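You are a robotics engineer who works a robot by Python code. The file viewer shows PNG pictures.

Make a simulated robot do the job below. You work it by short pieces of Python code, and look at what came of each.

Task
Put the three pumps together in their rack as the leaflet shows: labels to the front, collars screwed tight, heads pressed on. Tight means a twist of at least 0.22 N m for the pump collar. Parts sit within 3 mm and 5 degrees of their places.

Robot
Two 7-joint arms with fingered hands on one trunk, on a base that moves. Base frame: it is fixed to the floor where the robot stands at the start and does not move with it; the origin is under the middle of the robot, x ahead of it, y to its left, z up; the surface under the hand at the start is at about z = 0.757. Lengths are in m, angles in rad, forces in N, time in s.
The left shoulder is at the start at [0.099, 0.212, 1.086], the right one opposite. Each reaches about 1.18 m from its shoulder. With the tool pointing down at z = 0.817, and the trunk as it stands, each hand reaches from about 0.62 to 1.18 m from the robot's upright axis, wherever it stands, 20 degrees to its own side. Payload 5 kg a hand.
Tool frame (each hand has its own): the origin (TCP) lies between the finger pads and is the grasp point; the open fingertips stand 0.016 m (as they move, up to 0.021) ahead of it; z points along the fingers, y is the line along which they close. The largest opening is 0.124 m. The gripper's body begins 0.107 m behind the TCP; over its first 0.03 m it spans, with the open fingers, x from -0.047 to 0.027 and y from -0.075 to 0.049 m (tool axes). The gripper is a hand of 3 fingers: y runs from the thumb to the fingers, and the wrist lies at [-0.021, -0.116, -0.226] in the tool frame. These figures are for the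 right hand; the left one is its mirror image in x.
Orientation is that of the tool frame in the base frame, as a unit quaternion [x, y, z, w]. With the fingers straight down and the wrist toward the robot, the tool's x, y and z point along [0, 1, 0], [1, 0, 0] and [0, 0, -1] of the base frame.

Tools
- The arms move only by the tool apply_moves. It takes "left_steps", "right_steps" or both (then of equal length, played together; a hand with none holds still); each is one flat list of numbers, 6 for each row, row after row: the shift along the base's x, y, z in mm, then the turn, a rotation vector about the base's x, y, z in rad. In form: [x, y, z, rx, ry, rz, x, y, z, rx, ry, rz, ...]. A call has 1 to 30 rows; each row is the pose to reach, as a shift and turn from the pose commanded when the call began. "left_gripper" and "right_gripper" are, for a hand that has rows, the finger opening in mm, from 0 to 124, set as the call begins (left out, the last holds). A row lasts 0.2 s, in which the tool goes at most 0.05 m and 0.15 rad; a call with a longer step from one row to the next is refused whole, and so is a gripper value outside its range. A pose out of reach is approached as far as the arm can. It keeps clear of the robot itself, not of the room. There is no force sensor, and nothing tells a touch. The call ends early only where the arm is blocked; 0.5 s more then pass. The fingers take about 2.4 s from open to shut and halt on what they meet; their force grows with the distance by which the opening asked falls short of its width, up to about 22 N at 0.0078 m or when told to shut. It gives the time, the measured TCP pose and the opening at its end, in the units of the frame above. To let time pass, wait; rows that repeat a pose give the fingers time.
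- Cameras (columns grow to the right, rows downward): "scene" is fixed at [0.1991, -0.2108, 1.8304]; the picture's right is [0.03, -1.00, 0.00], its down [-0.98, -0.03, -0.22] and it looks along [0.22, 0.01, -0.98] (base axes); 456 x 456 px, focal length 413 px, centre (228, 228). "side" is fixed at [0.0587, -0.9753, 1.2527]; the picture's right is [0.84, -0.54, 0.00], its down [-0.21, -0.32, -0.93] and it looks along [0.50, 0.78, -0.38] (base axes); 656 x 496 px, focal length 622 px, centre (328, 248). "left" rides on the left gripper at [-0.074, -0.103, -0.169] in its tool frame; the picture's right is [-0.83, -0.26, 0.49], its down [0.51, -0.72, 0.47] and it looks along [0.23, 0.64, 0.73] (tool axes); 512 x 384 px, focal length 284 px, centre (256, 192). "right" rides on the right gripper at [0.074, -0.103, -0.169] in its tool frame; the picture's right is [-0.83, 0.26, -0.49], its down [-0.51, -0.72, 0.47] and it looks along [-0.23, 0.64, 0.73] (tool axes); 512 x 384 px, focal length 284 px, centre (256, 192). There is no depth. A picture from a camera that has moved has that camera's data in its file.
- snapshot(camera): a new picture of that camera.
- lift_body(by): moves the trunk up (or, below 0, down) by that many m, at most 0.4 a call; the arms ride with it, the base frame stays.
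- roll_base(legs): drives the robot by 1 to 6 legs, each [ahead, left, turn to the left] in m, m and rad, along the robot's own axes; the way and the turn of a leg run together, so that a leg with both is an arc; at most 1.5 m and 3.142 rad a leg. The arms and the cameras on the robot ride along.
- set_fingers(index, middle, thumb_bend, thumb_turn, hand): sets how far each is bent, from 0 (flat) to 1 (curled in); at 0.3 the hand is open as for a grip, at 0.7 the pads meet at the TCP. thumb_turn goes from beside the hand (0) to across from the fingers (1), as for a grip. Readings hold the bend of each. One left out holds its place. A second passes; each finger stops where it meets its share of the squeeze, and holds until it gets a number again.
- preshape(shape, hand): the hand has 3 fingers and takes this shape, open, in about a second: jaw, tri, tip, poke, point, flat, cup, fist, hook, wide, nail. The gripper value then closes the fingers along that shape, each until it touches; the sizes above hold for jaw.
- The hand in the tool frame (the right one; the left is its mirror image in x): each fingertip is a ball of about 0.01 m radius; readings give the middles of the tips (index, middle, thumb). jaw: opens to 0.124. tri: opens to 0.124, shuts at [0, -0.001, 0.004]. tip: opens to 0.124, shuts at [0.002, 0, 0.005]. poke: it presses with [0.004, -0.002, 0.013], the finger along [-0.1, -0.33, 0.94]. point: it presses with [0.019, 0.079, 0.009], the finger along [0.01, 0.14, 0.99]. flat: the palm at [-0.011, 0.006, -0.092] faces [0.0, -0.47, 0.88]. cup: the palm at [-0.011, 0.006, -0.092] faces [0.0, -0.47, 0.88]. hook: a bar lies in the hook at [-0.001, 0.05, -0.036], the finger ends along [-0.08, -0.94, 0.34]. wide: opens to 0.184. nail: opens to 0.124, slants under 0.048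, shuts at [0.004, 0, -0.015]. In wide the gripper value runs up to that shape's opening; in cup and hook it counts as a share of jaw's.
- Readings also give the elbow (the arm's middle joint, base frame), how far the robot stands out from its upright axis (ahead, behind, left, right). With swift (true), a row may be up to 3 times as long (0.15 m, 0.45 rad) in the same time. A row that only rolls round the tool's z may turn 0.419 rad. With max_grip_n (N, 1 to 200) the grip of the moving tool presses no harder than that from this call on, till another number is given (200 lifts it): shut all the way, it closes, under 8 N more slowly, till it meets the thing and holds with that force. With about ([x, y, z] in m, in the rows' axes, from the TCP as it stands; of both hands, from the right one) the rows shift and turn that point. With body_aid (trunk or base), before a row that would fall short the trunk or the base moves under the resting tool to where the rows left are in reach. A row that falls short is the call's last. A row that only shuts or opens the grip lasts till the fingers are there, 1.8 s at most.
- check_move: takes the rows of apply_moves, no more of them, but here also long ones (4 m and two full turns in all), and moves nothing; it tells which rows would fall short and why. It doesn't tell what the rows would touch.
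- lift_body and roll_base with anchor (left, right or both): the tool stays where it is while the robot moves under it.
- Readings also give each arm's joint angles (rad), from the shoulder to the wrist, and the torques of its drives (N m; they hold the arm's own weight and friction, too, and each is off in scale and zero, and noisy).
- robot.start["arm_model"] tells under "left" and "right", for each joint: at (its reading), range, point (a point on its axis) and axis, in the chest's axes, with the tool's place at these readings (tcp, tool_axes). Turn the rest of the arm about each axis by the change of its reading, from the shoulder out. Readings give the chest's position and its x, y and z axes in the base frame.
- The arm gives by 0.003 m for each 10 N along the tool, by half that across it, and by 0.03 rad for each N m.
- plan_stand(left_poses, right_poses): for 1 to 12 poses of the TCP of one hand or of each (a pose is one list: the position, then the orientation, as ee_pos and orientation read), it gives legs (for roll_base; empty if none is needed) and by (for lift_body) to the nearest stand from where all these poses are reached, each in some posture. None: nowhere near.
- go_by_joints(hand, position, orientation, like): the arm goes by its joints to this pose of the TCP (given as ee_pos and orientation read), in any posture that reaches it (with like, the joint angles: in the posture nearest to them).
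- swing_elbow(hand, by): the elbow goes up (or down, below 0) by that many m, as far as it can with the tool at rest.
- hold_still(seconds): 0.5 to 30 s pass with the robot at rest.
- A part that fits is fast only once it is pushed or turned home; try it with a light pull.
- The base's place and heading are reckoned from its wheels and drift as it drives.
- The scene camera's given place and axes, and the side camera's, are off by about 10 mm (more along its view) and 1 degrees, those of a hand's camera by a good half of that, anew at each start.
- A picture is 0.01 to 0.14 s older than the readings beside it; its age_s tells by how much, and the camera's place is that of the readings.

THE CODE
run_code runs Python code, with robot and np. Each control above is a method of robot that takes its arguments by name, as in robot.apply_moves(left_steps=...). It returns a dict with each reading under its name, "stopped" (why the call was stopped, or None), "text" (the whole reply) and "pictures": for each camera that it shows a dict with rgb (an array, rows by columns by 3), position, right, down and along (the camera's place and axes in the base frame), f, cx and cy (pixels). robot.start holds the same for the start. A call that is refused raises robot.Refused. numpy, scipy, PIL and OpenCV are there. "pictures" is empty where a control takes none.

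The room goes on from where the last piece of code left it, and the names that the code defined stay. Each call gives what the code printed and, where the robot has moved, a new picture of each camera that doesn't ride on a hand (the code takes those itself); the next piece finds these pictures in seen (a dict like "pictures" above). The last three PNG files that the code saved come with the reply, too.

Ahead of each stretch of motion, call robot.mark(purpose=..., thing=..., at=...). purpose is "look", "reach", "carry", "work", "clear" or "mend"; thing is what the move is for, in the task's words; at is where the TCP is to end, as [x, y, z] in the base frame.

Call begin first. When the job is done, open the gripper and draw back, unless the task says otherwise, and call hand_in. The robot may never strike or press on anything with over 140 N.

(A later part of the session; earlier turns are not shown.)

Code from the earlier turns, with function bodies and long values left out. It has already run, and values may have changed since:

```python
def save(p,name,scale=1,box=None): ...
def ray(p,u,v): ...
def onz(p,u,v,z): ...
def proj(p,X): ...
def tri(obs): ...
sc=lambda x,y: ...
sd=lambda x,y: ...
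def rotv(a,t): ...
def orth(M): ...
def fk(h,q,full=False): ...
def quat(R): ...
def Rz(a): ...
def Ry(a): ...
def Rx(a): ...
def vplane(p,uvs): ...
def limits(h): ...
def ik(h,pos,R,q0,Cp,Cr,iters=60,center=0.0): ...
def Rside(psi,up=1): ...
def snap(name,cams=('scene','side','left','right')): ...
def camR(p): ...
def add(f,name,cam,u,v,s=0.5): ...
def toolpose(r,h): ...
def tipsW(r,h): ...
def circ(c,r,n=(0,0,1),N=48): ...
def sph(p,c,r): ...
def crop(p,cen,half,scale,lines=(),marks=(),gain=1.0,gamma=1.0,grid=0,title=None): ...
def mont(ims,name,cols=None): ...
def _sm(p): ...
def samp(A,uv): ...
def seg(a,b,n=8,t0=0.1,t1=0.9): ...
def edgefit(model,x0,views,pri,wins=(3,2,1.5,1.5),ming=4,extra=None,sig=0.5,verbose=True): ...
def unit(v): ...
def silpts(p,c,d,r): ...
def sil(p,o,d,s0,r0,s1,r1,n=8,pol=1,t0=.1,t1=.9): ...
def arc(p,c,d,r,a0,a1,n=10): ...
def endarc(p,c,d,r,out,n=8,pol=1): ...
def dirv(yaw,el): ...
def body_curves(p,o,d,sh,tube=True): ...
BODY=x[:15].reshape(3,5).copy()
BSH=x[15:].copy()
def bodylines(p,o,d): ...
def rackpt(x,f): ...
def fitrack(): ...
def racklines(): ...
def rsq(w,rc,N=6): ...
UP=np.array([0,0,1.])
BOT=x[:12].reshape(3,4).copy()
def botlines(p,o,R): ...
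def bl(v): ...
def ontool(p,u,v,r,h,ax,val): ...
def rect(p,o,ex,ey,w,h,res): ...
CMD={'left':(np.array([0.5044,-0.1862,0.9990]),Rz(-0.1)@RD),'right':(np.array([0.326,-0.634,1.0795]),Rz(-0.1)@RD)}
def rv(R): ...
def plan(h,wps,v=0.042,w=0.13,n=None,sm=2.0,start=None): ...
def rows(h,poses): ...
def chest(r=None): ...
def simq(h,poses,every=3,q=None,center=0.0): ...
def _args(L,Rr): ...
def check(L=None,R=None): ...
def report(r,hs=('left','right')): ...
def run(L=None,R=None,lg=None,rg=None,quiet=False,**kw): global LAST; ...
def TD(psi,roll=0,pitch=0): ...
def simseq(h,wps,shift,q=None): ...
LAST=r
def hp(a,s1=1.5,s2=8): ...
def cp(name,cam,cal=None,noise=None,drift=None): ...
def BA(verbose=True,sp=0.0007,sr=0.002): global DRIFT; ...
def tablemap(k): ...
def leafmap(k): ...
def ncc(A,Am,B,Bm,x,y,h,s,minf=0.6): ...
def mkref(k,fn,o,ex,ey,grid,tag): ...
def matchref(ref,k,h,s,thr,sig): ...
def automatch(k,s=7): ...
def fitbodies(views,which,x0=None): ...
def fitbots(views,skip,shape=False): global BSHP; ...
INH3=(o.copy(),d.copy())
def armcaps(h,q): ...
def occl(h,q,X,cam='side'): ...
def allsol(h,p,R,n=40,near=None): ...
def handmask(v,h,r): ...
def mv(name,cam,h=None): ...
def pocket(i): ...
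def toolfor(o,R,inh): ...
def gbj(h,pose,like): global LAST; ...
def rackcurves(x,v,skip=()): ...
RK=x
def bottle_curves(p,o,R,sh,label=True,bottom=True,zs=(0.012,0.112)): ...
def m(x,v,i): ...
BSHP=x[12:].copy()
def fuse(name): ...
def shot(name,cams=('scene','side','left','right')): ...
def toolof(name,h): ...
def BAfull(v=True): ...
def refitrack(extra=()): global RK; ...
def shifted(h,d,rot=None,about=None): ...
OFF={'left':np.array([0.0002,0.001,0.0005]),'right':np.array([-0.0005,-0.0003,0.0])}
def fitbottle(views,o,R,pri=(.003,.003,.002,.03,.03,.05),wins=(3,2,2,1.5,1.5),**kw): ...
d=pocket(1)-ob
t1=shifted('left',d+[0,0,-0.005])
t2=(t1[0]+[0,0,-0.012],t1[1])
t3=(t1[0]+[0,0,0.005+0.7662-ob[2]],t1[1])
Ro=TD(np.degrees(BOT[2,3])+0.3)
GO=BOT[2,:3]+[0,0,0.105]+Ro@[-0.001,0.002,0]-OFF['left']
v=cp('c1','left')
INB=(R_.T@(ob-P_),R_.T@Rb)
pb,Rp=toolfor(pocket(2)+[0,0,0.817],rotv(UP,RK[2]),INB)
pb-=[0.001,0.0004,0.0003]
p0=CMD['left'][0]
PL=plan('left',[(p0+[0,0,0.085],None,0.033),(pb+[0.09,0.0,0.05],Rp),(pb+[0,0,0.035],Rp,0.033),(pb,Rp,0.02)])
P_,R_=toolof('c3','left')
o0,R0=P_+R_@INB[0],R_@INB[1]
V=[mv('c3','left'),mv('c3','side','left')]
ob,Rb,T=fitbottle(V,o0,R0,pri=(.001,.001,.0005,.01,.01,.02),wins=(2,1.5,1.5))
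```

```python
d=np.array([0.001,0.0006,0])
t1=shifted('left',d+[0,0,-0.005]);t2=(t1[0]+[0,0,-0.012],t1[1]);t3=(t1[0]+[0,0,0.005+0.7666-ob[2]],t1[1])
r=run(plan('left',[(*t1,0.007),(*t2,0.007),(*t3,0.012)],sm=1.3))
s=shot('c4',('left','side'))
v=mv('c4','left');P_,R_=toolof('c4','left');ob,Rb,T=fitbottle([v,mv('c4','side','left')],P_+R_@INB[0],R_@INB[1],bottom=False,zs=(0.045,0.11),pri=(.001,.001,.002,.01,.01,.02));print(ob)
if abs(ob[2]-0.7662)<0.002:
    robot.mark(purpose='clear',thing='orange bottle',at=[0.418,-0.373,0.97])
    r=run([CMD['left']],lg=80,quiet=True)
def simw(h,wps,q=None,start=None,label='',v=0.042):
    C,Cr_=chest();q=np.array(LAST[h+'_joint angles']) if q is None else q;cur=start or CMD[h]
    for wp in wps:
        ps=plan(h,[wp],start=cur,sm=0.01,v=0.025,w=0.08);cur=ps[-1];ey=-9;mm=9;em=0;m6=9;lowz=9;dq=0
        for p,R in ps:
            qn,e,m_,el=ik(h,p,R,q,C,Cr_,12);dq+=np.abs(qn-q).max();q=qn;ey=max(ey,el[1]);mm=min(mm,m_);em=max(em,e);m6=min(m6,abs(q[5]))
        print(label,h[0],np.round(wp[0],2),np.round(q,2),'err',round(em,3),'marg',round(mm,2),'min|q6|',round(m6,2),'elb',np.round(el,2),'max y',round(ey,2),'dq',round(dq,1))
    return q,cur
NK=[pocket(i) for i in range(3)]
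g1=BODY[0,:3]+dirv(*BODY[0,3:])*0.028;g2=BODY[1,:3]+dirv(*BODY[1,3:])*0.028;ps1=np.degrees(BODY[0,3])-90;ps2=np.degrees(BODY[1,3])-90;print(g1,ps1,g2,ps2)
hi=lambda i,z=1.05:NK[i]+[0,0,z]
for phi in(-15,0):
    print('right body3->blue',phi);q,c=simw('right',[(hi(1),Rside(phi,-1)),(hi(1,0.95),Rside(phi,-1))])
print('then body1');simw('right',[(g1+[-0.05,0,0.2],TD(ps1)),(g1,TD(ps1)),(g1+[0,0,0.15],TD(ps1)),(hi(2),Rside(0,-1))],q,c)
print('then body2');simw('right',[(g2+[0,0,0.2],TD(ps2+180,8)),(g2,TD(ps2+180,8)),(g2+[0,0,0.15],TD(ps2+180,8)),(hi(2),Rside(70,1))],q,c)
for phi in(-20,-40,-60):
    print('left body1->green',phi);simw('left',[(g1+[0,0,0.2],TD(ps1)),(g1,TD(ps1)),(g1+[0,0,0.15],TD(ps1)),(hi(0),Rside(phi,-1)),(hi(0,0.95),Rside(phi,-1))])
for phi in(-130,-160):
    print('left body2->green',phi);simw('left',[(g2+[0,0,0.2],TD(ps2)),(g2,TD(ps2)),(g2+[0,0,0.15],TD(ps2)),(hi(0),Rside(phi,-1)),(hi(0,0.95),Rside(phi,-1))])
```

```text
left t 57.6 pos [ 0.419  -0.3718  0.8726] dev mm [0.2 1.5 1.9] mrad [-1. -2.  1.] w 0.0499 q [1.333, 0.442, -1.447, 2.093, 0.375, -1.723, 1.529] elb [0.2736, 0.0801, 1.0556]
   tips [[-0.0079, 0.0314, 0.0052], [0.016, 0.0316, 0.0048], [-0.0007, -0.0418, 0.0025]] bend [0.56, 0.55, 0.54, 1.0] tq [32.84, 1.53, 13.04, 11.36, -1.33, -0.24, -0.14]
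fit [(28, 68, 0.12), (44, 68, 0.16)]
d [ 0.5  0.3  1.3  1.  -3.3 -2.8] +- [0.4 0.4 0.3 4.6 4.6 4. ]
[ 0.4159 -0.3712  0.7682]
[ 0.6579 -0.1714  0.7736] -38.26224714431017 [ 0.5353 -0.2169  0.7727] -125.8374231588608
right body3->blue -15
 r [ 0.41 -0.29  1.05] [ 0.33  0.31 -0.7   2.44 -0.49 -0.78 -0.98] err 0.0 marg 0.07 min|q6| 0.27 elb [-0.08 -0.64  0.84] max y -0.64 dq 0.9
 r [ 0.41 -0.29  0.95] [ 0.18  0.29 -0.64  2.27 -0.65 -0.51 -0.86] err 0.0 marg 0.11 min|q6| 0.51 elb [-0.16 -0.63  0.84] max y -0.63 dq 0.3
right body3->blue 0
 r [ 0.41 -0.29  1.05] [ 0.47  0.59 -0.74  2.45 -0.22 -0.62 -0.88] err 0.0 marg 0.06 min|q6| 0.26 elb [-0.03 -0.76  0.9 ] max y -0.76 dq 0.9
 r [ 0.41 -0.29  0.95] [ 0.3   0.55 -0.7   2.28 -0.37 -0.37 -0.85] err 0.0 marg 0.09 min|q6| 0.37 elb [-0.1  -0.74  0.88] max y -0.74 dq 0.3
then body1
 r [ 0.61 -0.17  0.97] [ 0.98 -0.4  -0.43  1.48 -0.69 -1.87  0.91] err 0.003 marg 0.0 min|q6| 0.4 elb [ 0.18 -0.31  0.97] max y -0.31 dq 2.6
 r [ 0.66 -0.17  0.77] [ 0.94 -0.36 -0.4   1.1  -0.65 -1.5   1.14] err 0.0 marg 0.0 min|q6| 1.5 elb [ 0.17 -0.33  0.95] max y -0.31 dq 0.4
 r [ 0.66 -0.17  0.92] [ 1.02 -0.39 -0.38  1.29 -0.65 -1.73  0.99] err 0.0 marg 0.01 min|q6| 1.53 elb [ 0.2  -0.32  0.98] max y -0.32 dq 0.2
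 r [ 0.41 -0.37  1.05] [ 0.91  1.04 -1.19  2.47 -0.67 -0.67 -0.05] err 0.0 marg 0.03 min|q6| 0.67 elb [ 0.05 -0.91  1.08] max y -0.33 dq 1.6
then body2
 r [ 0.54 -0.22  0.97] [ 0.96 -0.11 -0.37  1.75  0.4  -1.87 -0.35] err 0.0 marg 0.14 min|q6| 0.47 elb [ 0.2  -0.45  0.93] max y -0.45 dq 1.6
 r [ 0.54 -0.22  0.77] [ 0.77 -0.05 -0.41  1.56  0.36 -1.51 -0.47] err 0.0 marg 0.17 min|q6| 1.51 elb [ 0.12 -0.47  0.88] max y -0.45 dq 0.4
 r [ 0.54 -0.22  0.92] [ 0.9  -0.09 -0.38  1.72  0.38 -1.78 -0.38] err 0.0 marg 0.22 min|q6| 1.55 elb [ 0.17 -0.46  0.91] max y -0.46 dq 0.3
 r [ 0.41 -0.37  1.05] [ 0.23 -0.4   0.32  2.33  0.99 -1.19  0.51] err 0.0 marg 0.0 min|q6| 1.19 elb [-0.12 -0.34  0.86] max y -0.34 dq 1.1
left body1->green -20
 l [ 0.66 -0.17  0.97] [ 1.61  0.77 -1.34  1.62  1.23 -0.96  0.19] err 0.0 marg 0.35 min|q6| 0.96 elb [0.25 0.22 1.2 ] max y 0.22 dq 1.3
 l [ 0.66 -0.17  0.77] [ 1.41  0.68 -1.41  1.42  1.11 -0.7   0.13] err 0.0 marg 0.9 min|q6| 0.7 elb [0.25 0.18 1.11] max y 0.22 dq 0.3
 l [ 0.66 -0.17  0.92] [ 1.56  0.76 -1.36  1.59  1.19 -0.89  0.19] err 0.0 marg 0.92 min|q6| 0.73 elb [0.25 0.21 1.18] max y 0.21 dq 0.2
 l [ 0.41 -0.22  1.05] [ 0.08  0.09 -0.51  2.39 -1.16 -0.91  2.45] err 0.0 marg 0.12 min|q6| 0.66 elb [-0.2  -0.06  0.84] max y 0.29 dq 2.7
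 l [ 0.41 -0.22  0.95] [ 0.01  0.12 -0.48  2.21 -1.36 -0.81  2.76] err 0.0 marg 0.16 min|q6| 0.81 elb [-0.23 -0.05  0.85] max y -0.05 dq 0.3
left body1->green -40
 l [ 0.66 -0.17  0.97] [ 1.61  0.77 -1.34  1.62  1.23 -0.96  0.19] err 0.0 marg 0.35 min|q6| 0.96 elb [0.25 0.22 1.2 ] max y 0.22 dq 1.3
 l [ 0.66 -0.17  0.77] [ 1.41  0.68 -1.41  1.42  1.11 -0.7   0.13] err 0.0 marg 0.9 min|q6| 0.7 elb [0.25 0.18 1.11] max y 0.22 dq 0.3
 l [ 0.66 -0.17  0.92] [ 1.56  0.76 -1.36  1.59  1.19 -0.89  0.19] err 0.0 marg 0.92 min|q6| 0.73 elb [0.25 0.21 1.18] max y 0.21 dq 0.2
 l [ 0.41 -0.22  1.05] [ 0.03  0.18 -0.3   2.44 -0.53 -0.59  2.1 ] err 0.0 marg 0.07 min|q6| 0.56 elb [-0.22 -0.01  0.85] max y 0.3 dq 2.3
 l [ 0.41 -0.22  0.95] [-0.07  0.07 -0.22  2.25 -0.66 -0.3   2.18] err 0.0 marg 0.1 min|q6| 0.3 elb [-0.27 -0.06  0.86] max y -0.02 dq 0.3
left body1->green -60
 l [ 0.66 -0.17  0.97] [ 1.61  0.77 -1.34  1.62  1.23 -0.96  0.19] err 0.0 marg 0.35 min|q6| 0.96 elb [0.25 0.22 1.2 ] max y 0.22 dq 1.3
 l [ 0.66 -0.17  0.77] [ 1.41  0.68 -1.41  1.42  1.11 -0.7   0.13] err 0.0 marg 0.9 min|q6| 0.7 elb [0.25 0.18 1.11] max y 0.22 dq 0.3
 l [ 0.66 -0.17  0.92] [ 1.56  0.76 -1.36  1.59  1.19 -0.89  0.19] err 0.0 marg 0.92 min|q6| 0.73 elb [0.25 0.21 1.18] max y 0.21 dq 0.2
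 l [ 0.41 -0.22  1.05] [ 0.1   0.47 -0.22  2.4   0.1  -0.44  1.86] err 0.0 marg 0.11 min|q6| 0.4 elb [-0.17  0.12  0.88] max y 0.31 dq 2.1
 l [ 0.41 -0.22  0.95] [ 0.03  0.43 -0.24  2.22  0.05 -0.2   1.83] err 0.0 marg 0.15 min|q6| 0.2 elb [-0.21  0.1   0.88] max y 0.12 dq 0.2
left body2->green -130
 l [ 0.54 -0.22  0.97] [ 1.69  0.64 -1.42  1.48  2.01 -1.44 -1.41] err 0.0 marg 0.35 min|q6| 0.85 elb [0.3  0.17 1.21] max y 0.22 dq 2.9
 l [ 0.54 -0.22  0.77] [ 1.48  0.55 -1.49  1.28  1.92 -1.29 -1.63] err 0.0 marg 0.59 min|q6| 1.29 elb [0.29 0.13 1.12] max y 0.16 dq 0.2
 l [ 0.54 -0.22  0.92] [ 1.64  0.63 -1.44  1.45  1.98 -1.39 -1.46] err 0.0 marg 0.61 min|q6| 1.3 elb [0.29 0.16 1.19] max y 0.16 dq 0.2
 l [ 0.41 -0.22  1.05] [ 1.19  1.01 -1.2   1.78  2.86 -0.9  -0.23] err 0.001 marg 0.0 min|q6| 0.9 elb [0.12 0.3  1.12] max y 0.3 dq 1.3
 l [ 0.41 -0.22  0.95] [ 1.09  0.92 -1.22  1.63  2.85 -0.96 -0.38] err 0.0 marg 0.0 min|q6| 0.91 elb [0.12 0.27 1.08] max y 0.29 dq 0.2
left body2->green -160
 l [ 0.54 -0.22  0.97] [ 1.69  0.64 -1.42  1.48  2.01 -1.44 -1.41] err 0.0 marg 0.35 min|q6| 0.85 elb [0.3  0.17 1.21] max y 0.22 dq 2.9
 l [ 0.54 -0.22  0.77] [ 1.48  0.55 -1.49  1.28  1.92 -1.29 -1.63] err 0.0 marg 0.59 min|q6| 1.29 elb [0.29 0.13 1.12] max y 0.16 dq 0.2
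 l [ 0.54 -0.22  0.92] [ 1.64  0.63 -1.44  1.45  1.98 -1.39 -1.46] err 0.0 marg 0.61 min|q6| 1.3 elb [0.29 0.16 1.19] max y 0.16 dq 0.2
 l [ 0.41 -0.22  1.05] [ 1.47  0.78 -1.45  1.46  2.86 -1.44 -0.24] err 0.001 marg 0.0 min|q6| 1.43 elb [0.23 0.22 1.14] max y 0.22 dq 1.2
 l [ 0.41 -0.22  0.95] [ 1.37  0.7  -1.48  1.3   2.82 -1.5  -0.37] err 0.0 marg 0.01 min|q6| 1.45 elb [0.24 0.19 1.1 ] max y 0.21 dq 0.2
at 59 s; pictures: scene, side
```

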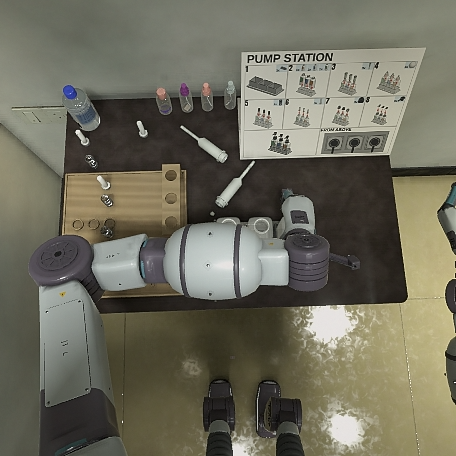

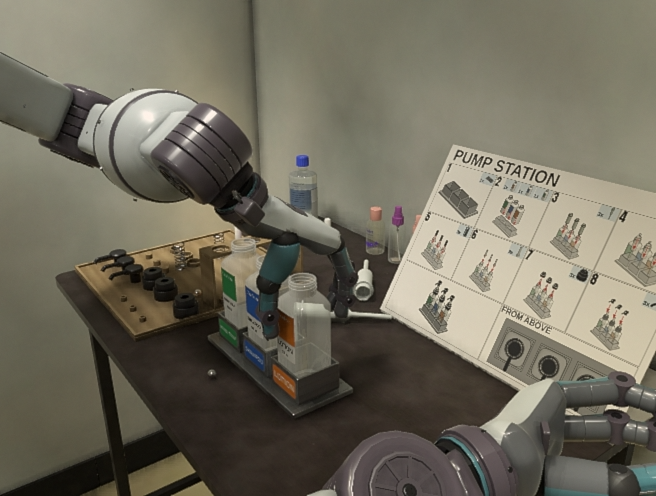

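```python
print(LAST['left_gripper_width'])
p0=CMD['left'][0]
q,c=simw('left',[(p0+[0,0,0.11],None),(g2+[0,0,0.17],TD(ps2)),(g2,TD(ps2)),(g2+[0,0,0.13],TD(ps2))])
for phi in(-160,-175):
    print(phi);q3,c3=simw('left',[(hi(1),Rside(phi,-1)),(hi(1,0.95),Rside(phi,-1)),(hi(1,0.97)+[0.07,0.01,0],Rside(phi,-1)),(g1+[0,0,0.17],TD(ps1)),(g1,TD(ps1)),(g1+[0,0,0.13],TD(ps1))],q,c)
    for ph2 in(-45,-130):simw('left',[(hi(0),Rside(ph2,-1)),(hi(0,0.95),Rside(ph2,-1))],q3,c3,label=str(ph2))
print('orange from behind');simw('left',[(hi(2),Rside(-165,-1)),(hi(2,0.95),Rside(-165,-1))],q,c)
for phi in(0,15):
    print('right body3->orange',phi);simw('right',[(hi(2),Rside(phi,-1)),(hi(2,0.95),Rside(phi,-1))])
for q_,m_,el in allsol('left',hi(1,1.0),Rside(-172,-1),30):print(np.round(q_,2),round(m_,2),np.round(el,2))
```

```text
0.0795
 l [ 0.42 -0.37  0.98] [ 1.44  0.41 -1.33  2.17  0.54 -1.88  1.5 ] err 0.0 marg 0.13 min|q6| 1.75 elb [0.31 0.07 1.1 ] max y 0.08 dq 0.2
 l [ 0.54 -0.22  0.94] [ 1.58  0.62 -1.32  1.46  1.92 -1.47 -1.42] err 0.0 marg 0.2 min|q6| 0.98 elb [0.29 0.16 1.17] max y 0.22 dq 2.9
 l [ 0.54 -0.22  0.77] [ 1.42  0.54 -1.38  1.28  1.84 -1.35 -1.61] err 0.0 marg 0.55 min|q6| 1.35 elb [0.28 0.13 1.1 ] max y 0.16 dq 0.2
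 l [ 0.54 -0.22  0.9 ] [ 1.54  0.61 -1.33  1.43  1.9  -1.44 -1.46] err 0.0 marg 0.57 min|q6| 1.36 elb [0.29 0.16 1.16] max y 0.16 dq 0.2
-160
 l [ 0.41 -0.29  1.05] [ 1.39  0.66 -1.33  1.46  2.76 -1.37 -0.15] err 0.0 marg 0.1 min|q6| 1.37 elb [0.25 0.17 1.11] max y 0.17 dq 1.3
 l [ 0.41 -0.29  0.95] [ 1.31  0.59 -1.36  1.29  2.72 -1.43 -0.28] err 0.0 marg 0.11 min|q6| 1.38 elb [0.25 0.14 1.07] max y 0.17 dq 0.2
 l [ 0.48 -0.28  0.97] [ 1.38  0.49 -1.35  1.06  2.74 -1.57 -0.28] err 0.0 marg 0.12 min|q6| 1.47 elb [0.28 0.1  1.08] max y 0.13 dq 0.2
 l [ 0.66 -0.17  0.94] [ 1.86  0.77 -1.75  1.61  1.34 -0.71  0.28] err 0.0 marg 0.16 min|q6| 0.71 elb [0.27 0.22 1.27] max y 0.22 dq 1.4
 l [ 0.66 -0.17  0.77] [ 1.65  0.68 -1.8   1.42  1.22 -0.51  0.27] err 0.0 marg 0.76 min|q6| 0.51 elb [0.28 0.18 1.19] max y 0.21 dq 0.2
 l [ 0.66 -0.17  0.9 ] [ 1.81  0.75 -1.77  1.58  1.3  -0.66  0.28] err 0.0 marg 0.77 min|q6| 0.53 elb [0.27 0.21 1.25] max y 0.21 dq 0.2
-45 l [ 0.41 -0.22  1.05] [ 0.15  0.5  -0.44  2.44 -0.65 -0.71  2.47] err 0.0 marg 0.07 min|q6| 0.45 elb [-0.16  0.13  0.88] max y 0.31 dq 2.4
-45 l [ 0.41 -0.22  0.95] [ 0.02  0.38 -0.37  2.25 -0.89 -0.44  2.63] err 0.0 marg 0.11 min|q6| 0.44 elb [-0.22  0.08  0.87] max y 0.12 dq 0.3
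-130 l [ 0.41 -0.22  1.05] [ 1.19  1.01 -1.2   1.78  2.86 -0.9  -0.23] err 0.001 marg 0.0 min|q6| 0.66 elb [0.12 0.3  1.12] max y 0.3 dq 1.6
-130 l [ 0.41 -0.22  0.95] [ 1.09  0.92 -1.22  1.63  2.85 -0.96 -0.38] err 0.0 marg 0.0 min|q6| 0.91 elb [0.12 0.27 1.08] max y 0.29 dq 0.2
-175
 l [ 0.41 -0.29  1.05] [ 1.46  0.52 -1.39  1.3   2.76 -1.64 -0.17] err 0.0 marg 0.1 min|q6| 1.48 elb [0.29 0.12 1.12] max y 0.15 dq 1.3
 l [ 0.41 -0.29  0.95] [ 1.38  0.45 -1.43  1.12  2.69 -1.7  -0.31] err 0.0 marg 0.12 min|q6| 1.65 elb [0.29 0.08 1.08] max y 0.11 dq 0.2
 l [ 0.48 -0.28  0.97] [ 1.45  0.33 -1.42  0.83  2.71 -1.87 -0.33] err 0.0 marg 0.14 min|q6| 1.75 elb [0.32 0.03 1.09] max y 0.07 dq 0.3
 l [ 0.66 -0.17  0.94] [ 1.86  0.77 -1.76  1.61  1.34 -0.71  0.28] err 0.0 marg 0.18 min|q6| 0.71 elb [0.27 0.22 1.27] max y 0.22 dq 1.5
 l [ 0.66 -0.17  0.77] [ 1.66  0.68 -1.82  1.42  1.22 -0.5   0.28] err 0.0 marg 0.75 min|q6| 0.5 elb [0.28 0.18 1.19] max y 0.21 dq 0.2
 l [ 0.66 -0.17  0.9 ] [ 1.82  0.75 -1.78  1.58  1.31 -0.66  0.28] err 0.0 marg 0.75 min|q6| 0.53 elb [0.27 0.21 1.26] max y 0.21 dq 0.2
-45 l [ 0.41 -0.22  1.05] [ 0.15  0.51 -0.44  2.44 -0.65 -0.71  2.48] err 0.0 marg 0.07 min|q6| 0.44 elb [-0.15  0.13  0.88] max y 0.31 dq 2.4
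-45 l [ 0.41 -0.22  0.95] [ 0.02  0.39 -0.37  2.25 -0.9  -0.45  2.64] err 0.0 marg 0.11 min|q6| 0.45 elb [-0.22  0.08  0.87] max y 0.13 dq 0.3
-130 l [ 0.41 -0.22  1.05] [ 1.19  1.01 -1.2   1.78  2.86 -0.9  -0.23] err 0.001 marg 0.0 min|q6| 0.66 elb [0.12 0.3  1.12] max y 0.3 dq 1.6
-130 l [ 0.41 -0.22  0.95] [ 1.09  0.93 -1.22  1.63  2.85 -0.96 -0.38] err 0.0 marg 0.0 min|q6| 0.91 elb [0.12 0.27 1.08] max y 0.29 dq 0.2
orange from behind
 l [ 0.41 -0.37  1.05] [ 1.42  0.49 -1.34  1.36  2.73 -1.39 -0.12] err 0.0 marg 0.14 min|q6| 1.39 elb [0.29 0.1  1.1 ] max y 0.15 dq 1.3
 l [ 0.41 -0.37  0.95] [ 1.33  0.42 -1.37  1.19  2.68 -1.46 -0.26] err 0.0 marg 0.15 min|q6| 1.4 elb [0.28 0.07 1.06] max y 0.1 dq 0.2
right body3->orange 0
 r [ 0.41 -0.37  1.05] [ 0.4   0.79 -0.6   2.47 -0.18 -0.49 -0.76] err 0.0 marg 0.04 min|q6| 0.26 elb [-0.06 -0.84  0.95] max y -0.78 dq 0.8
 r [ 0.41 -0.37  0.95] [ 0.23  0.69 -0.56  2.3  -0.33 -0.26 -0.77] err 0.0 marg 0.07 min|q6| 0.26 elb [-0.12 -0.8   0.92] max y -0.8 dq 0.2
right body3->orange 15
 r [ 0.41 -0.37  1.05] [ 0.57  1.04 -0.73  2.4  -0.09 -0.17 -0.6 ] err 0.0 marg 0.11 min|q6| 0.17 elb [-0.02 -0.91  1.05] max y -0.79 dq 0.9
 r [ 0.41 -0.37  0.95] [ 0.4   0.92 -0.68  2.24 -0.21 -0.01 -0.67] err 0.0 marg 0.14 min|q6| 0.01 elb [-0.06 -0.88  1.  ] max y -0.88 dq 0.2
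[ 1.12  0.4  -0.85  1.25  2.36 -1.78  0.02] 0.22 [0.23 0.07 0.99]
[ 1.25  0.47 -1.12  1.25  2.54 -1.69 -0.1 ] 0.32 [0.26 0.1  1.04]
[ 1.47  0.52 -1.52  1.25 -0.33  1.59  2.85] 0.15 [0.29 0.12 1.12]
[ 1.59  0.52 -1.72  1.25 -0.2   1.56  2.75] 0.25 [0.31 0.12 1.15]
[ 1.84  0.43 -2.2   1.25  0.16  1.56  2.49] 0.37 [0.35 0.08 1.24]
at 59 s; pictures: none, as the robot has not moved
```

```python
def align(a,b):
    a=unit(a);b=unit(b);c=np.cross(a,b);s_=np.linalg.norm(c)
    return np.eye(3) if s_<1e-9 else rotv(c,np.arctan2(s_,a@b))
def perp(d):
    a=unit(np.cross(d,[1,0,0] if abs(d[0])<.9 else[0,1,0]));return a,np.cross(d,a)
def fitbody(views,o,d,pri=(.002,.002,.002,.03,.03),wins=(4,3,2,1.5),ming=6,pol=1,parts='bct'):
    a,b=perp(d);top,rb,Lb,Lc,rt,Lt=BSH
    def m(x,v,i):
        O=o+x[:3];D=unit(d+a*x[3]+b*x[4]);c=[]
        if 'b' in parts:c+=sil(v,O,D,0.004,rb,Lb,rb,12,pol,.05,.95)+sil(v,O,D,-top,rb,-0.004,rb,3,pol,.25,.6)+[endarc(v,O-D*top,D,rb,-1,8,pol)]
        if 'c' in parts:c+=sil(v,O,D,Lb,rb,Lc,rt,4,pol,.25,.75)
        if 't' in parts:c+=sil(v,O,D,Lc,rt,Lt,rt,12,pol)+[endarc(v,O+D*Lt,D,rt*0.8,1,4,pol)]
        return c
    x,s,T=edgefit(m,np.zeros(5),views,pri,wins=wins,ming=ming);print('d',np.round(x*1000,1),'+-',np.round(s*1000,1))
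    return o+x[:3],unit(d+a*x[3]+b*x[4]),T
s=shot('c5')
P_,R_=toolof('c5','right');V=[mv('c5','right'),mv('c5','left'),mv('c5','scene','right')]
o3,d3,T=fitbody(V[:1],P_+R_@INH3[0],R_@INH3[1],pri=(.001,.001,.001,.02,.02),pol=0)
print(INH3,R_.T@(o3-P_),R_.T@d3);INH3=(R_.T@(o3-P_),R_.T@d3)
mont([crop(V[0],(256,192),(256,192),2,bodylines(V[0],o3,d3))],'right.png')
def bodytool(target,R0,inh):
    "tool pose that puts the body's flange at target, axis straight down"
    R=align(R0@inh[1],-UP)@R0;return np.asarray(target)-R@inh[0],R
NECKZ=0.924
h3=bodytool(pocket(2)+[0,0,NECKZ+0.145+0.008],Rside(-10,-1),INH3);print(h3[0])
PR=plan('right',[(h3[0]+[0.02,-0.10,0.003],Rz(-8)@h3[1]),h3],v=0.036)
p0=CMD['left'][0];Rg2=TD(ps2)
PL=plan('left',[(p0+[0,0,0.10],None,0.035),(g2+[-0.02,-0.02,0.20],TD(-100)),(g2+[0,0,0.11],Rg2)])
PR=[CMD['right']]*(len(PL)-len(PR))+PR
simq('left',PL,4);simq('right',PR,4)
print([round(np.linalg.norm(a[0]-b[0]),2) for a,b in zip(PL,PR)]);print(robot.check_move(**_args(PL,PR))['text'])
```

```text
fit [(33, 74, 0.17)]
d [  0.2  -0.7   1.9 -20.4 -14. ] +- [ 0.9  0.4  0.2  3.7 11. ]
(array([-0.0359,  0.0018,  0.0064]), array([ 0.9968, -0.0634,  0.049 ])) [-0.0378  0.0014  0.0069] [ 0.9982 -0.039   0.0457]
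right.png [((0, 0, 2), (0, 0))]
[ 0.4061 -0.3711  1.0395]
l 3 [ 0.421 -0.371  0.961] [ 1.43  0.44 -1.35  2.17  0.52 -1.82  1.48] err 0.0 marg 0.19 elb [0.3  0.08 1.09]
l 7 [ 0.446 -0.335  0.971] [ 1.48  0.63 -1.33  2.17  0.7  -1.4   1.01] err 0.0 marg 0.34 elb [0.27 0.16 1.13]
l 11 [ 0.473 -0.297  0.972] [ 1.54  0.76 -1.34  2.05  1.09 -1.04  0.34] err 0.0 marg 0.47 elb [0.25 0.21 1.17]
l 15 [ 0.5   -0.259  0.972] [ 1.58  0.77 -1.34  1.84  1.61 -1.03 -0.49] err 0.0 marg 0.68 elb [0.25 0.22 1.19]
l 19 [ 0.524 -0.228  0.932] [ 1.55  0.68 -1.33  1.57  1.87 -1.29 -1.18] err 0.0 marg 0.72 elb [0.27 0.18 1.17]
l 22 [ 0.535 -0.217  0.883] [ 1.53  0.6  -1.35  1.42  1.89 -1.42 -1.48] err 0.0 marg 0.59 elb [0.29 0.15 1.15]
r 3 [ 0.5   -0.81   0.925] [ 0.05  0.58  0.15  2.01 -0.4  -0.25 -0.58] err 0.0 marg 0.5 elb [-0.19 -0.78  0.92]
r 7 [ 0.498 -0.802  0.928] [ 0.05  0.58  0.14  2.03 -0.4  -0.26 -0.58] err 0.0 marg 0.49 elb [-0.19 -0.78  0.92]
r 11 [ 0.473 -0.687  0.968] [ 0.02  0.64  0.02  2.23 -0.36 -0.37 -0.6 ] err 0.0 marg 0.29 elb [-0.2  -0.8   0.93]
r 15 [ 0.446 -0.562  1.011] [ 0.08  0.68 -0.17  2.4  -0.32 -0.5  -0.66] err 0.0 marg 0.11 elb [-0.17 -0.81  0.93]
r 19 [ 0.419 -0.435  1.041] [ 0.23  0.64 -0.43  2.5  -0.29 -0.63 -0.76] err 0.0 marg 0.01 elb [-0.12 -0.79  0.91]
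r 22 [ 0.406 -0.371  1.04 ] [ 0.3   0.59 -0.57  2.5  -0.3  -0.65 -0.82] err 0.0 marg 0.02 elb [-0.1  -0.76  0.89]
[np.float64(0.45), np.float64(0.44), np.float64(0.44), np.float64(0.45), np.float64(0.45), np.float64(0.46), np.float64(0.47), np.float64(0.47), np.float64(0.46), np.float64(0.43), np.float64(0.41), np.float64(0.39), np.float64(0.37), np.float64(0.35), np.float64(0.33), np.float64(0.31), np.float64(0.29), np.float64(0.28), np.float64(0.27), np.float64(0.26), np.float64(0.25), np.float64(0.25), np.float64(0.26)]
every row is in reach
left fingertips at the last pose, as now bent (base frame): [[0.499, -0.251, 0.878], [0.519, -0.265, 0.879], [0.565, -0.174, 0.88]]
right fingertips at the last pose, as now bent (base frame): [[0.414, -0.353, 1.032], [0.414, -0.353, 1.056], [0.406, -0.392, 1.038]]
at 59 s; pictures: scene, side, right.png
```

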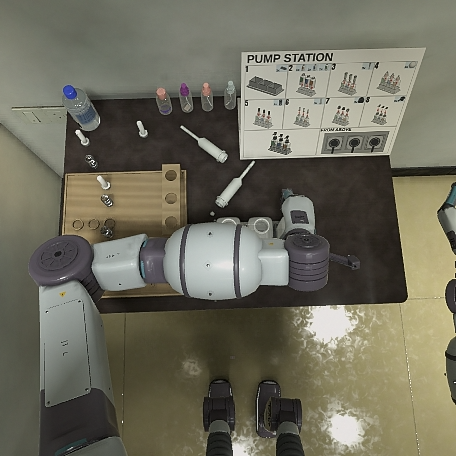

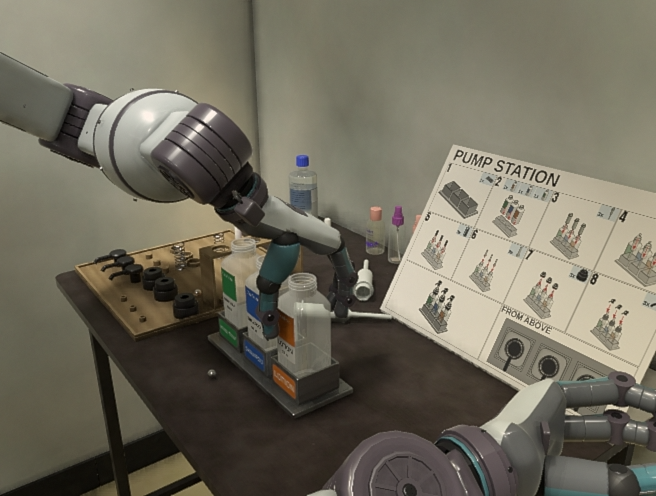

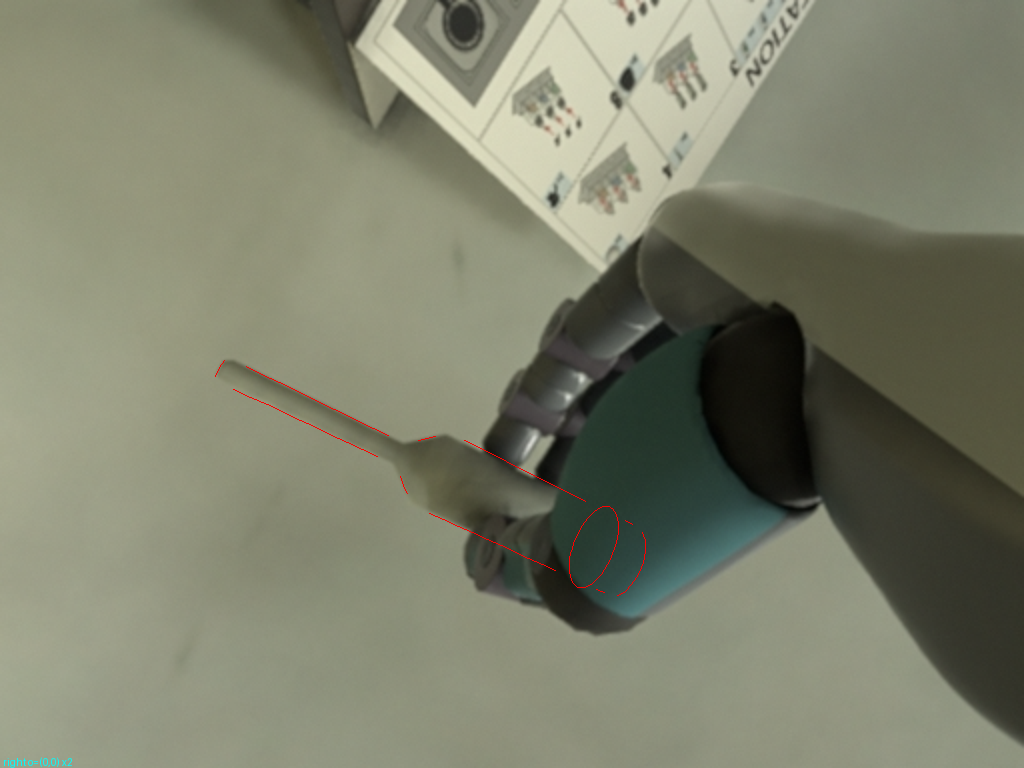

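```python
h3=bodytool(pocket(2)+[0,0,NECKZ+0.145+0.007],Rside(-4,-1),INH3)
PR=plan('right',[(h3[0]+[0.025,-0.10,0.003],Rz(-8)@h3[1]),h3],v=0.03)
PR=[CMD['right']]*(len(PL)-len(PR))+PR
print(robot.check_move(**_args(PL,PR))['text'][:60])
robot.mark(purpose='carry',thing='pump body to the orange bottle (right hand); left hand on to the next pump body',at=[float(x) for x in h3[0]-[0,0,0.085]])
r=run(PL,PR)
s=shot('d1');automatch(('d1','left'));automatch(('d1','right'));BAfull(['d1'])
P_,R_=toolof('d1','right');V=[mv('d1','right'),mv('d1','left'),cp('d1','scene'),cp('d1','side')]
def necks(v):return [circ(pocket(i)+[0,0,NECKZ],0.0173) for i in range(3)]
mont([crop(V[0],(256,192),(256,192),2,bodylines(V[0],P_+R_@INH3[0],R_@INH3[1])+necks(0))],'right.png')
mont([crop(V[1],(256,192),(256,192),2,bodylines(V[1],P_+R_@INH3[0],R_@INH3[1])+necks(0))],'left.png')
```

```text
every row is in reach
left fingertips at the last pose, as n
left t 64.0 pos [ 0.5355 -0.2166  0.8835] dev mm [0.2 0.3 0.8] mrad [-4.  1. -3.] w 0.0795 q [1.511, 0.602, -1.326, 1.417, 1.881, -1.435, -1.48] elb [0.2863, 0.1536, 1.1429]
   tips [[-0.0091, 0.049, 0.0042], [0.0161, 0.0494, 0.0036], [-0.0004, -0.0508, 0.0039]] bend [0.44, 0.44, 0.44, 0.99] tq [44.93, 6.09, 16.63, 9.71, 0.9, -0.41, -0.09]
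right t 64.0 pos [ 0.406  -0.3716  1.0386] dev mm [0.  0.4 0.1] mrad [-1. -3. -4.] w 0.0217 q [0.328, 0.703, -0.576, 2.487, -0.223, -0.552, -0.766] elb [-0.0829, -0.807, 0.9247]
   tips [[0.0079, 0.0193, 0.0049], [-0.0156, 0.0203, 0.0044], [0.0001, -0.0209, 0.0029]] bend [0.64, 0.64, 0.63, 1.0] tq [13.21, 12.32, 9.68, 15.21, -0.41, 1.5, 0.42]
('d1', 'left') table (5, array([-0.5, -1.3])) leaflet (3, array([ 1.9, -1.5]))
('d1', 'right') table (0, None) leaflet (30, array([-0.6, -2.5]))
scene [ 2.9  8.9 -9.7 10.9  9.3  7.5] +- [1.5 2.1 1.3 1.8 1.4 1.3]
side [ 4.8 -0.6 -6.1 -0.3  0.1  7.3] +- [1.3 0.9 1.1 1.  1.4 1. ]
left [-6.8  1.4  2.8 -8.1  1.6 -5.4] +- [0.5 0.6 0.5 1.2 1.  1.2]
right [ 1.4  1.9  6.  -4.5  4.6 -4.1] +- [0.5 0.5 0.5 1.2 1.  1.1]
drift [ 0.6 -1.9 -3.   1.2 -0.3 -1.1  0.9 -2.2 -1. ]
('d1', 'left') 8 med 0.2 max 1.0 T440_520 [ 0.  -0.4 -0.   0.1 -0.4 -0.4]
('d1', 'right') 30 med 0.06 max 0.2 L125_165 [ 0.5 -0.3  0.2 -0.4 -0.2 -0.5]
right.png [((0, 0, 2), (0, 0))]
left.png [((0, 0, 2), (0, 0))]
at 64 s; pictures: scene, side, right.png, left.png
```

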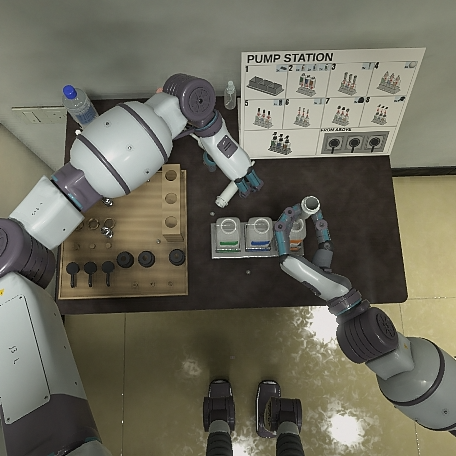

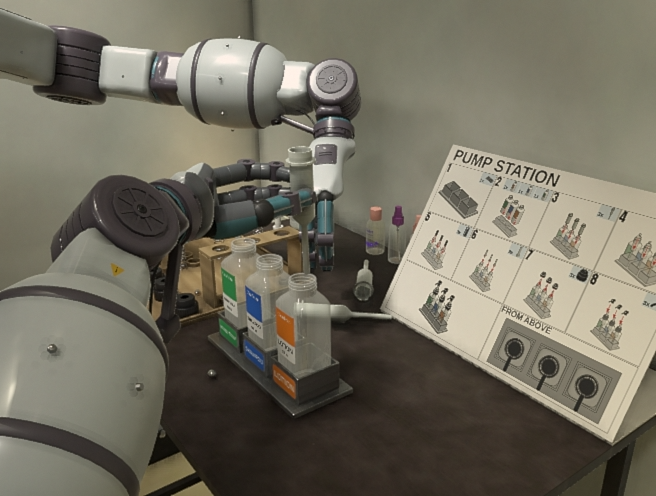

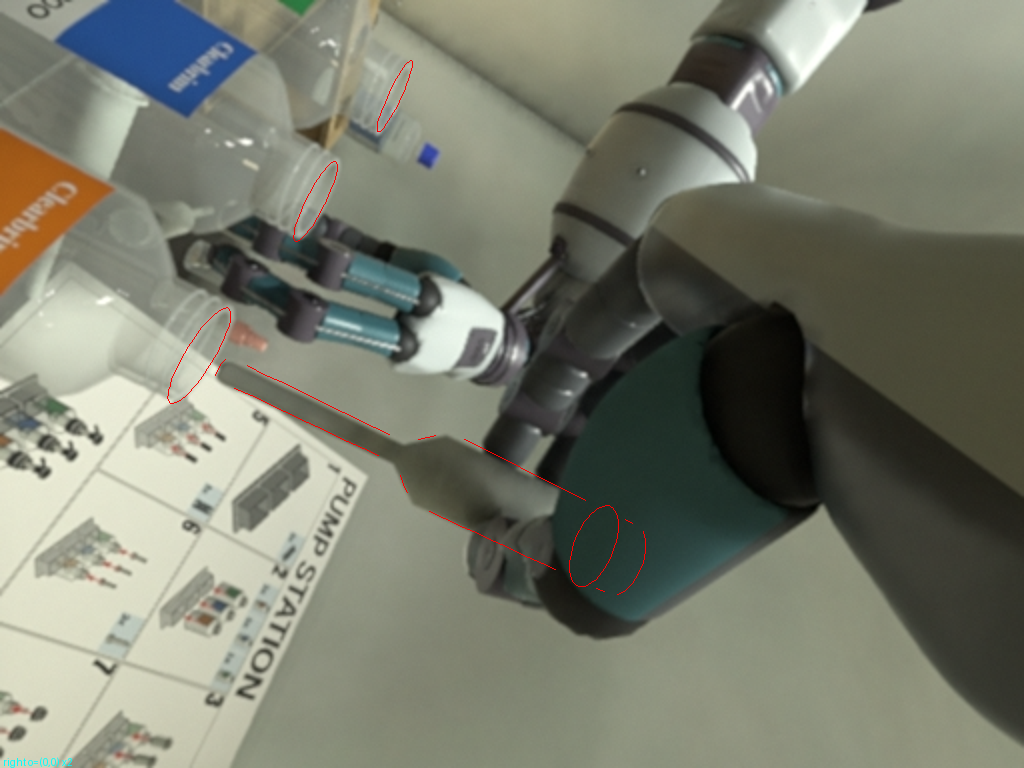

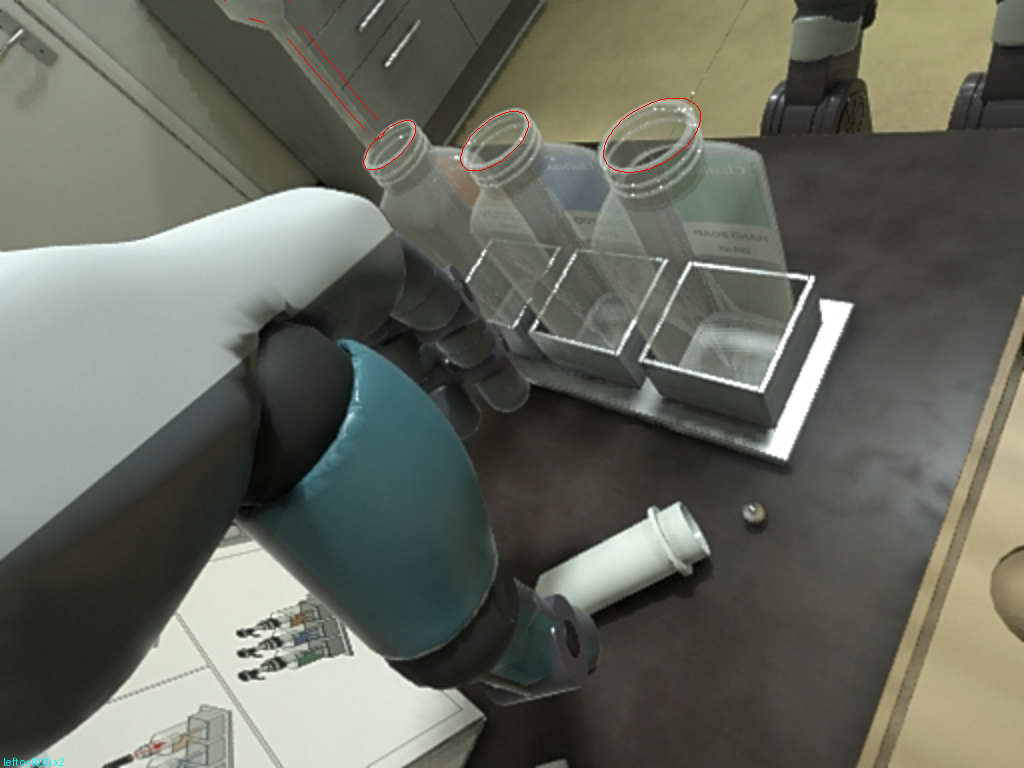

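```python
NECK=[]
for i in range(3):
    Vn=[mv('d1','left'),cp('d1','side'),mv('d1','right')]+([cp('d1','scene')] if i<2 else[])
    ob,Rb,T=fitbottle(Vn,pocket(i)+[0,0,0.767],rotv(UP,RK[2]),bottom=False,zs=(0.05,0.11),pri=(.001,.001,.002,.003,.003,.02),wins=(3,2,1.5,1.5))
    NECK.append(ob+Rb[:,2]*BSHP[2]);print(i,NECK[-1],np.degrees(rv(Rb)),(NECK[-1]-pocket(i))[:2]*1000)
V=[mv('d1','right'),mv('d1','left'),cp('d1','scene'),mv('d1','side','right')]
o3,d3,T=fitbody([V[0],V[1],V[3]],P_+R_@INH3[0],R_@INH3[1],pol=0,ming=3,wins=(3,2,1.5,1.5));print(o3,d3,'cone',o3+d3*0.07,'tip',o3+d3*0.145)
nk=[(circ(n,0.0173),(0,255,255)) for n in NECK]
mont([crop(V[0],(170,210),(110,70),3,bodylines(V[0],o3,d3)+nk,list(T[0])),crop(V[1],(230,50),(130,50),3,bodylines(V[1],o3,d3)+nk,list(T[1]),gamma=.7),crop(V[3],(290,215),(60,80),4,bodylines(V[3],o3,d3)+nk,list(T[2])),crop(V[2],(275,220),(60,30),6,[circ(o3-d3*0.014,0.0137,d3)]+nk)],'a.png',2)
```

```text
fit [(38, 38, 0.19), (56, 68, 0.14), (16, 68, 0.22), (62, 68, 0.2)]
d [ 1.2 -1.2  1.   1.2 -0.2 10. ] +- [0.2 0.3 0.1 2.3 2.1 6.8]
0 [ 0.4074 -0.2182  0.9247] [ 0.0705 -0.0109  3.6378] [ 1.1544 -1.3492]
fit [(37, 38, 0.27), (65, 68, 0.26), (45, 68, 0.21), (65, 68, 0.37)]
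d [-0.6  1.2  1.1  0.7 -1.9 -0.7] +- [0.2 0.3 0.1 2.4 1.9 3.6]
1 [ 0.4095 -0.2937  0.9248] [ 0.0399 -0.1095  3.0235] [-0.909  1.058]
fit [(24, 38, 0.14), (66, 68, 0.1), (18, 68, 0.11)]
d [ 0.2  0.6  1.2 -0.4 -1.   0.1] +- [0.2 0.3 0.1 2.6 2.  6. ]
2 [ 0.4147 -0.372   0.9249] [-0.0264 -0.0538  3.0686] [0.0476 0.6684]
fit [(42, 74, 0.52), (33, 74, 0.2), (56, 74, 0.24)]
d [  0.9  -0.    0.1 -14.9 -40.1] +- [0.3 0.4 0.1 3.8 3.2]
[ 0.4155 -0.373   1.0761] [ 0.0443  0.0137 -0.9989] cone [ 0.4186 -0.372   1.0062] tip [ 0.422  -0.371   0.9312]
a.png [((60, 140, 3), (0, 0)), ((100, 0, 3), (780, 0)), ((230, 135, 4), (0, 640)), ((215, 190, 6), (780, 640))]
at 64 s; pictures: a.png
```

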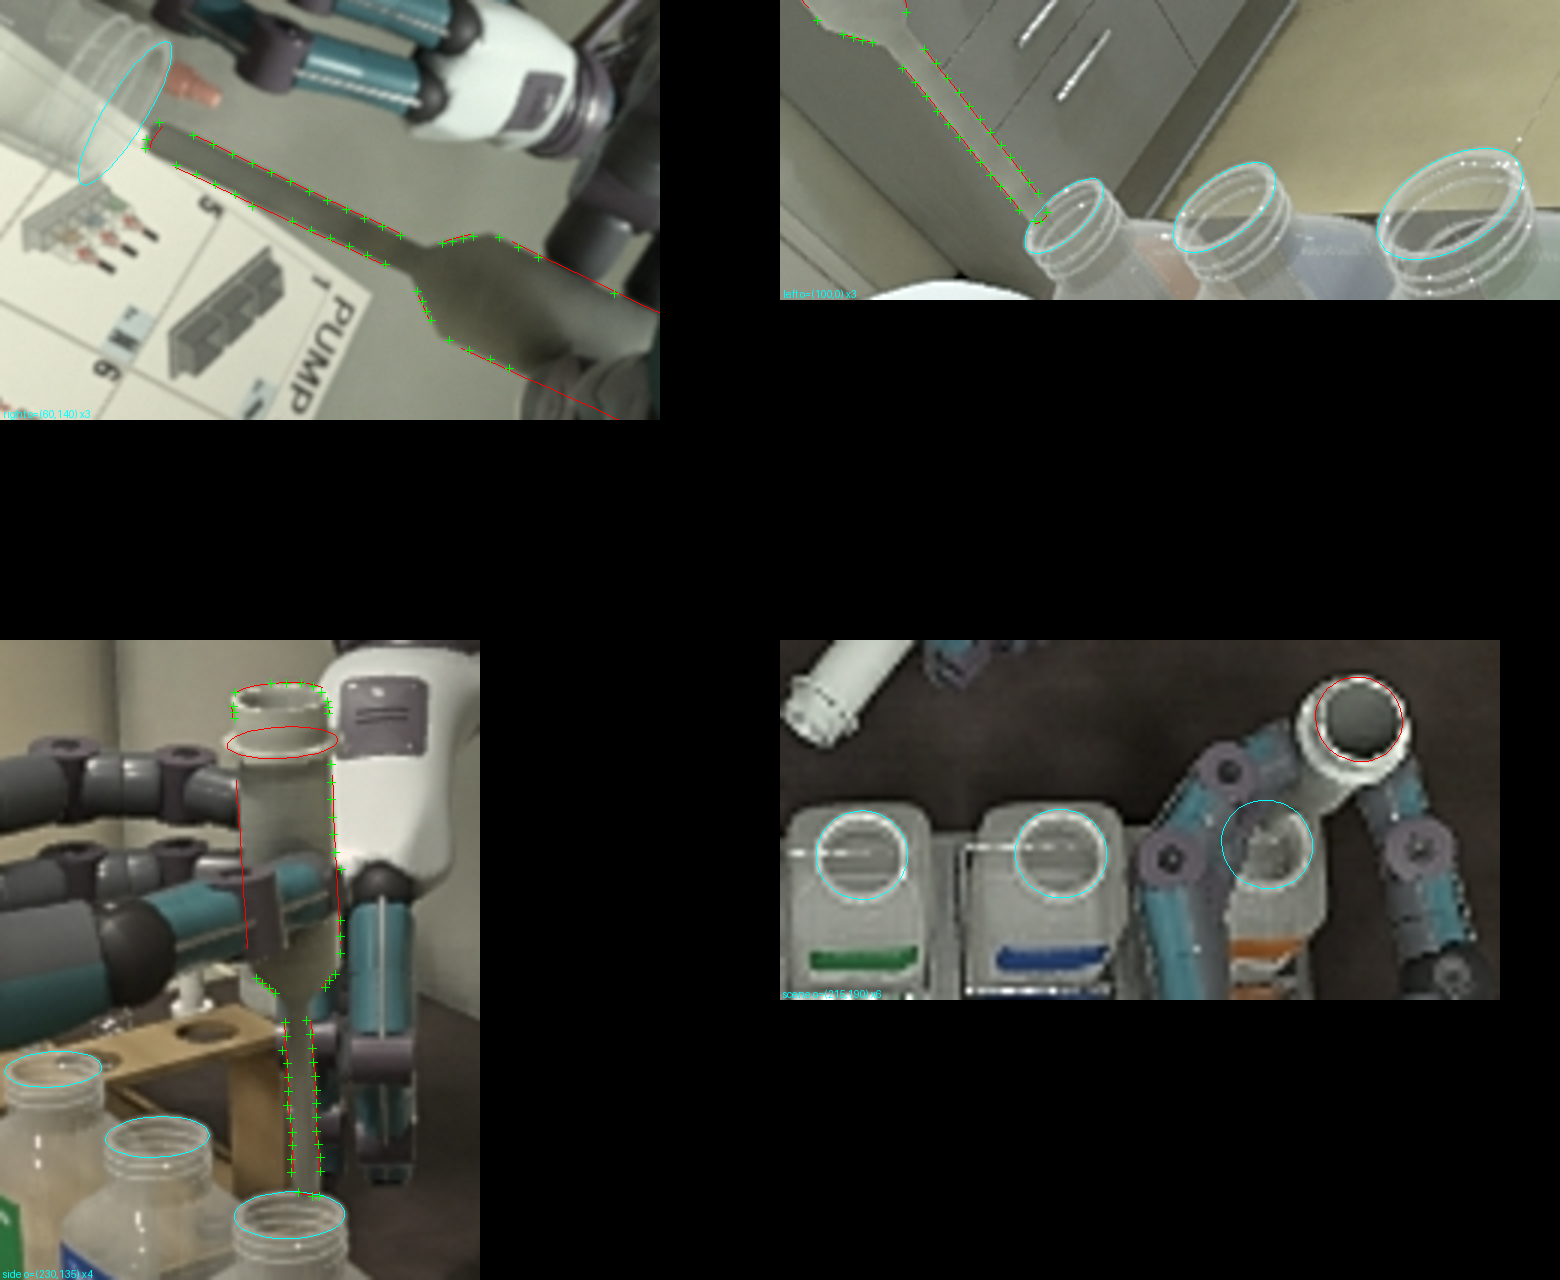

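```python
NECKZ=0.9248
for b,Vb in[(1,[mv('d1','left'),mv('c1','left'),cp('s0','scene'),cp('c1','side'),mv('c3','left')]),(0,[mv('a3','right'),cp('c5','scene'),cp('c5','side'),mv('a3','left'),mv('c3','left')])]:
    o_,d_,T=fitbody(Vb,BODY[b,:3],dirv(*BODY[b,3:]),wins=(3,2,1.5));BODY[b]=[*o_,np.arctan2(d_[1],d_[0]),np.arcsin(d_[2])];print(BODY[b])
def insertbody(h,o,d,neck,depth=0.010):
    e=o+d*BSH[2];rot=align(d,-UP);dxy=np.r_[(neck-e)[:2],0]
    a=shifted(h,dxy+[0,0,-0.03],rot,e);dz=neck[2]-e[2]
    return [(*a,0.018),(a[0]+[0,0,dz+0.03+0.014],a[1],0.022),(a[0]+[0,0,dz+0.03-depth],a[1],0.007)]
PR=plan('right',insertbody('right',o3,d3,NECK[2]),sm=1.5)
g2=BODY[1,:3]+dirv(*BODY[1,3:])*0.028;ps2=np.degrees(BODY[1,3])-90;Rg2=TD(ps2)
G2=np.r_[g2[:2],0.7772]-OFF['left']
PL=plan('left',[(G2+[0,0,0.03],Rg2,0.02),(G2,Rg2,0.01)],n=len(PR))
print(G2,len(PL),len(PR),robot.check_move(**_args(PL,PR))['text'][:60])
r=run(PL,PR,lg=44)
s=shot('d2');automatch(('d2','left'));automatch(('d2','right'));BAfull(None)
V=[mv('d2','right'),mv('d2','left'),cp('d2','scene'),mv('d2','side','right')]
mont([crop(V[0],(200,200),(110,90),3,nk),crop(V[1],(256,230),(120,90),3,bodylines(V[1],BODY[1,:3],dirv(*BODY[1,3:]))+[(sph(V[1],t,.01),(0,255,0)) for t in tipsW(LAST,'left')],gamma=.7),crop(V[3],(295,270),(60,70),4,nk),crop(V[2],(275,225),(60,40),6,nk)],'a.png',2)
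```

```text
fit [(33, 74, 0.12), (74, 74, 0.13), (74, 74, 0.14), (53, 74, 0.17), (0, 74, None)]
d [ 0.4 -0.4 -0.4  2.2  1.2] +- [0.1 0.1 0.2 2.8 1.1]
[ 0.5131 -0.2009  0.7738 -0.6268 -0.0515]
fit [(51, 74, 0.15), (74, 74, 0.13), (55, 74, 0.23), (64, 74, 0.21), (0, 74, None)]
d [ 0.1 -0.6  0.2 -2.4 -0.8] +- [0.2 0.1 0.2 3.  2. ]
[ 0.6407 -0.1939  0.7752  0.9023 -0.0489]
[ 0.5355 -0.2183  0.7767] 9 9 every row is in reach
left fingertips at the last pose, as n
left t 66.2 pos [ 0.5349 -0.2163  0.7757] dev mm [-0.6  2.  -1. ] mrad [-1.  3.  0.] w 0.0443 q [1.415, 0.545, -1.37, 1.281, 1.833, -1.354, -1.604] elb [0.2801, 0.1273, 1.1001]
   tips [[-0.0082, 0.0316, 0.0054], [0.0163, 0.0306, 0.004], [0.0, -0.0325, 0.0045]] bend [0.56, 0.56, 0.56, 1.0] tq [45.1, 5.82, 15.69, 10.47, 0.82, -0.49, -0.08]
right t 66.2 pos [ 0.4031 -0.3718  0.9499] dev mm [-0.4 -0.3  2.6] mrad [ 0. -2.  0.] w 0.0214 q [0.213, 0.658, -0.569, 2.356, -0.314, -0.403, -0.754] elb [-0.1271, -0.7877, 0.9145]
   tips [[0.0084, 0.0174, 0.003], [-0.0161, 0.0207, 0.0039], [-0.0047, -0.0204, 0.0027]] bend [0.66, 0.63, 0.63, 1.0] tq [6.98, 11.94, 7.15, 12.16, 0.33, 0.06, 0.72]
('d2', 'left') table (0, None) leaflet (0, None)
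('d2', 'right') table (0, None) leaflet (28, array([-0.4, -2.3]))
a.png [((90, 110, 3), (0, 0)), ((136, 140, 3), (720, 0)), ((235, 200, 4), (0, 560)), ((215, 185, 6), (720, 560))]
at 66 s; pictures: scene, side, a.png
```

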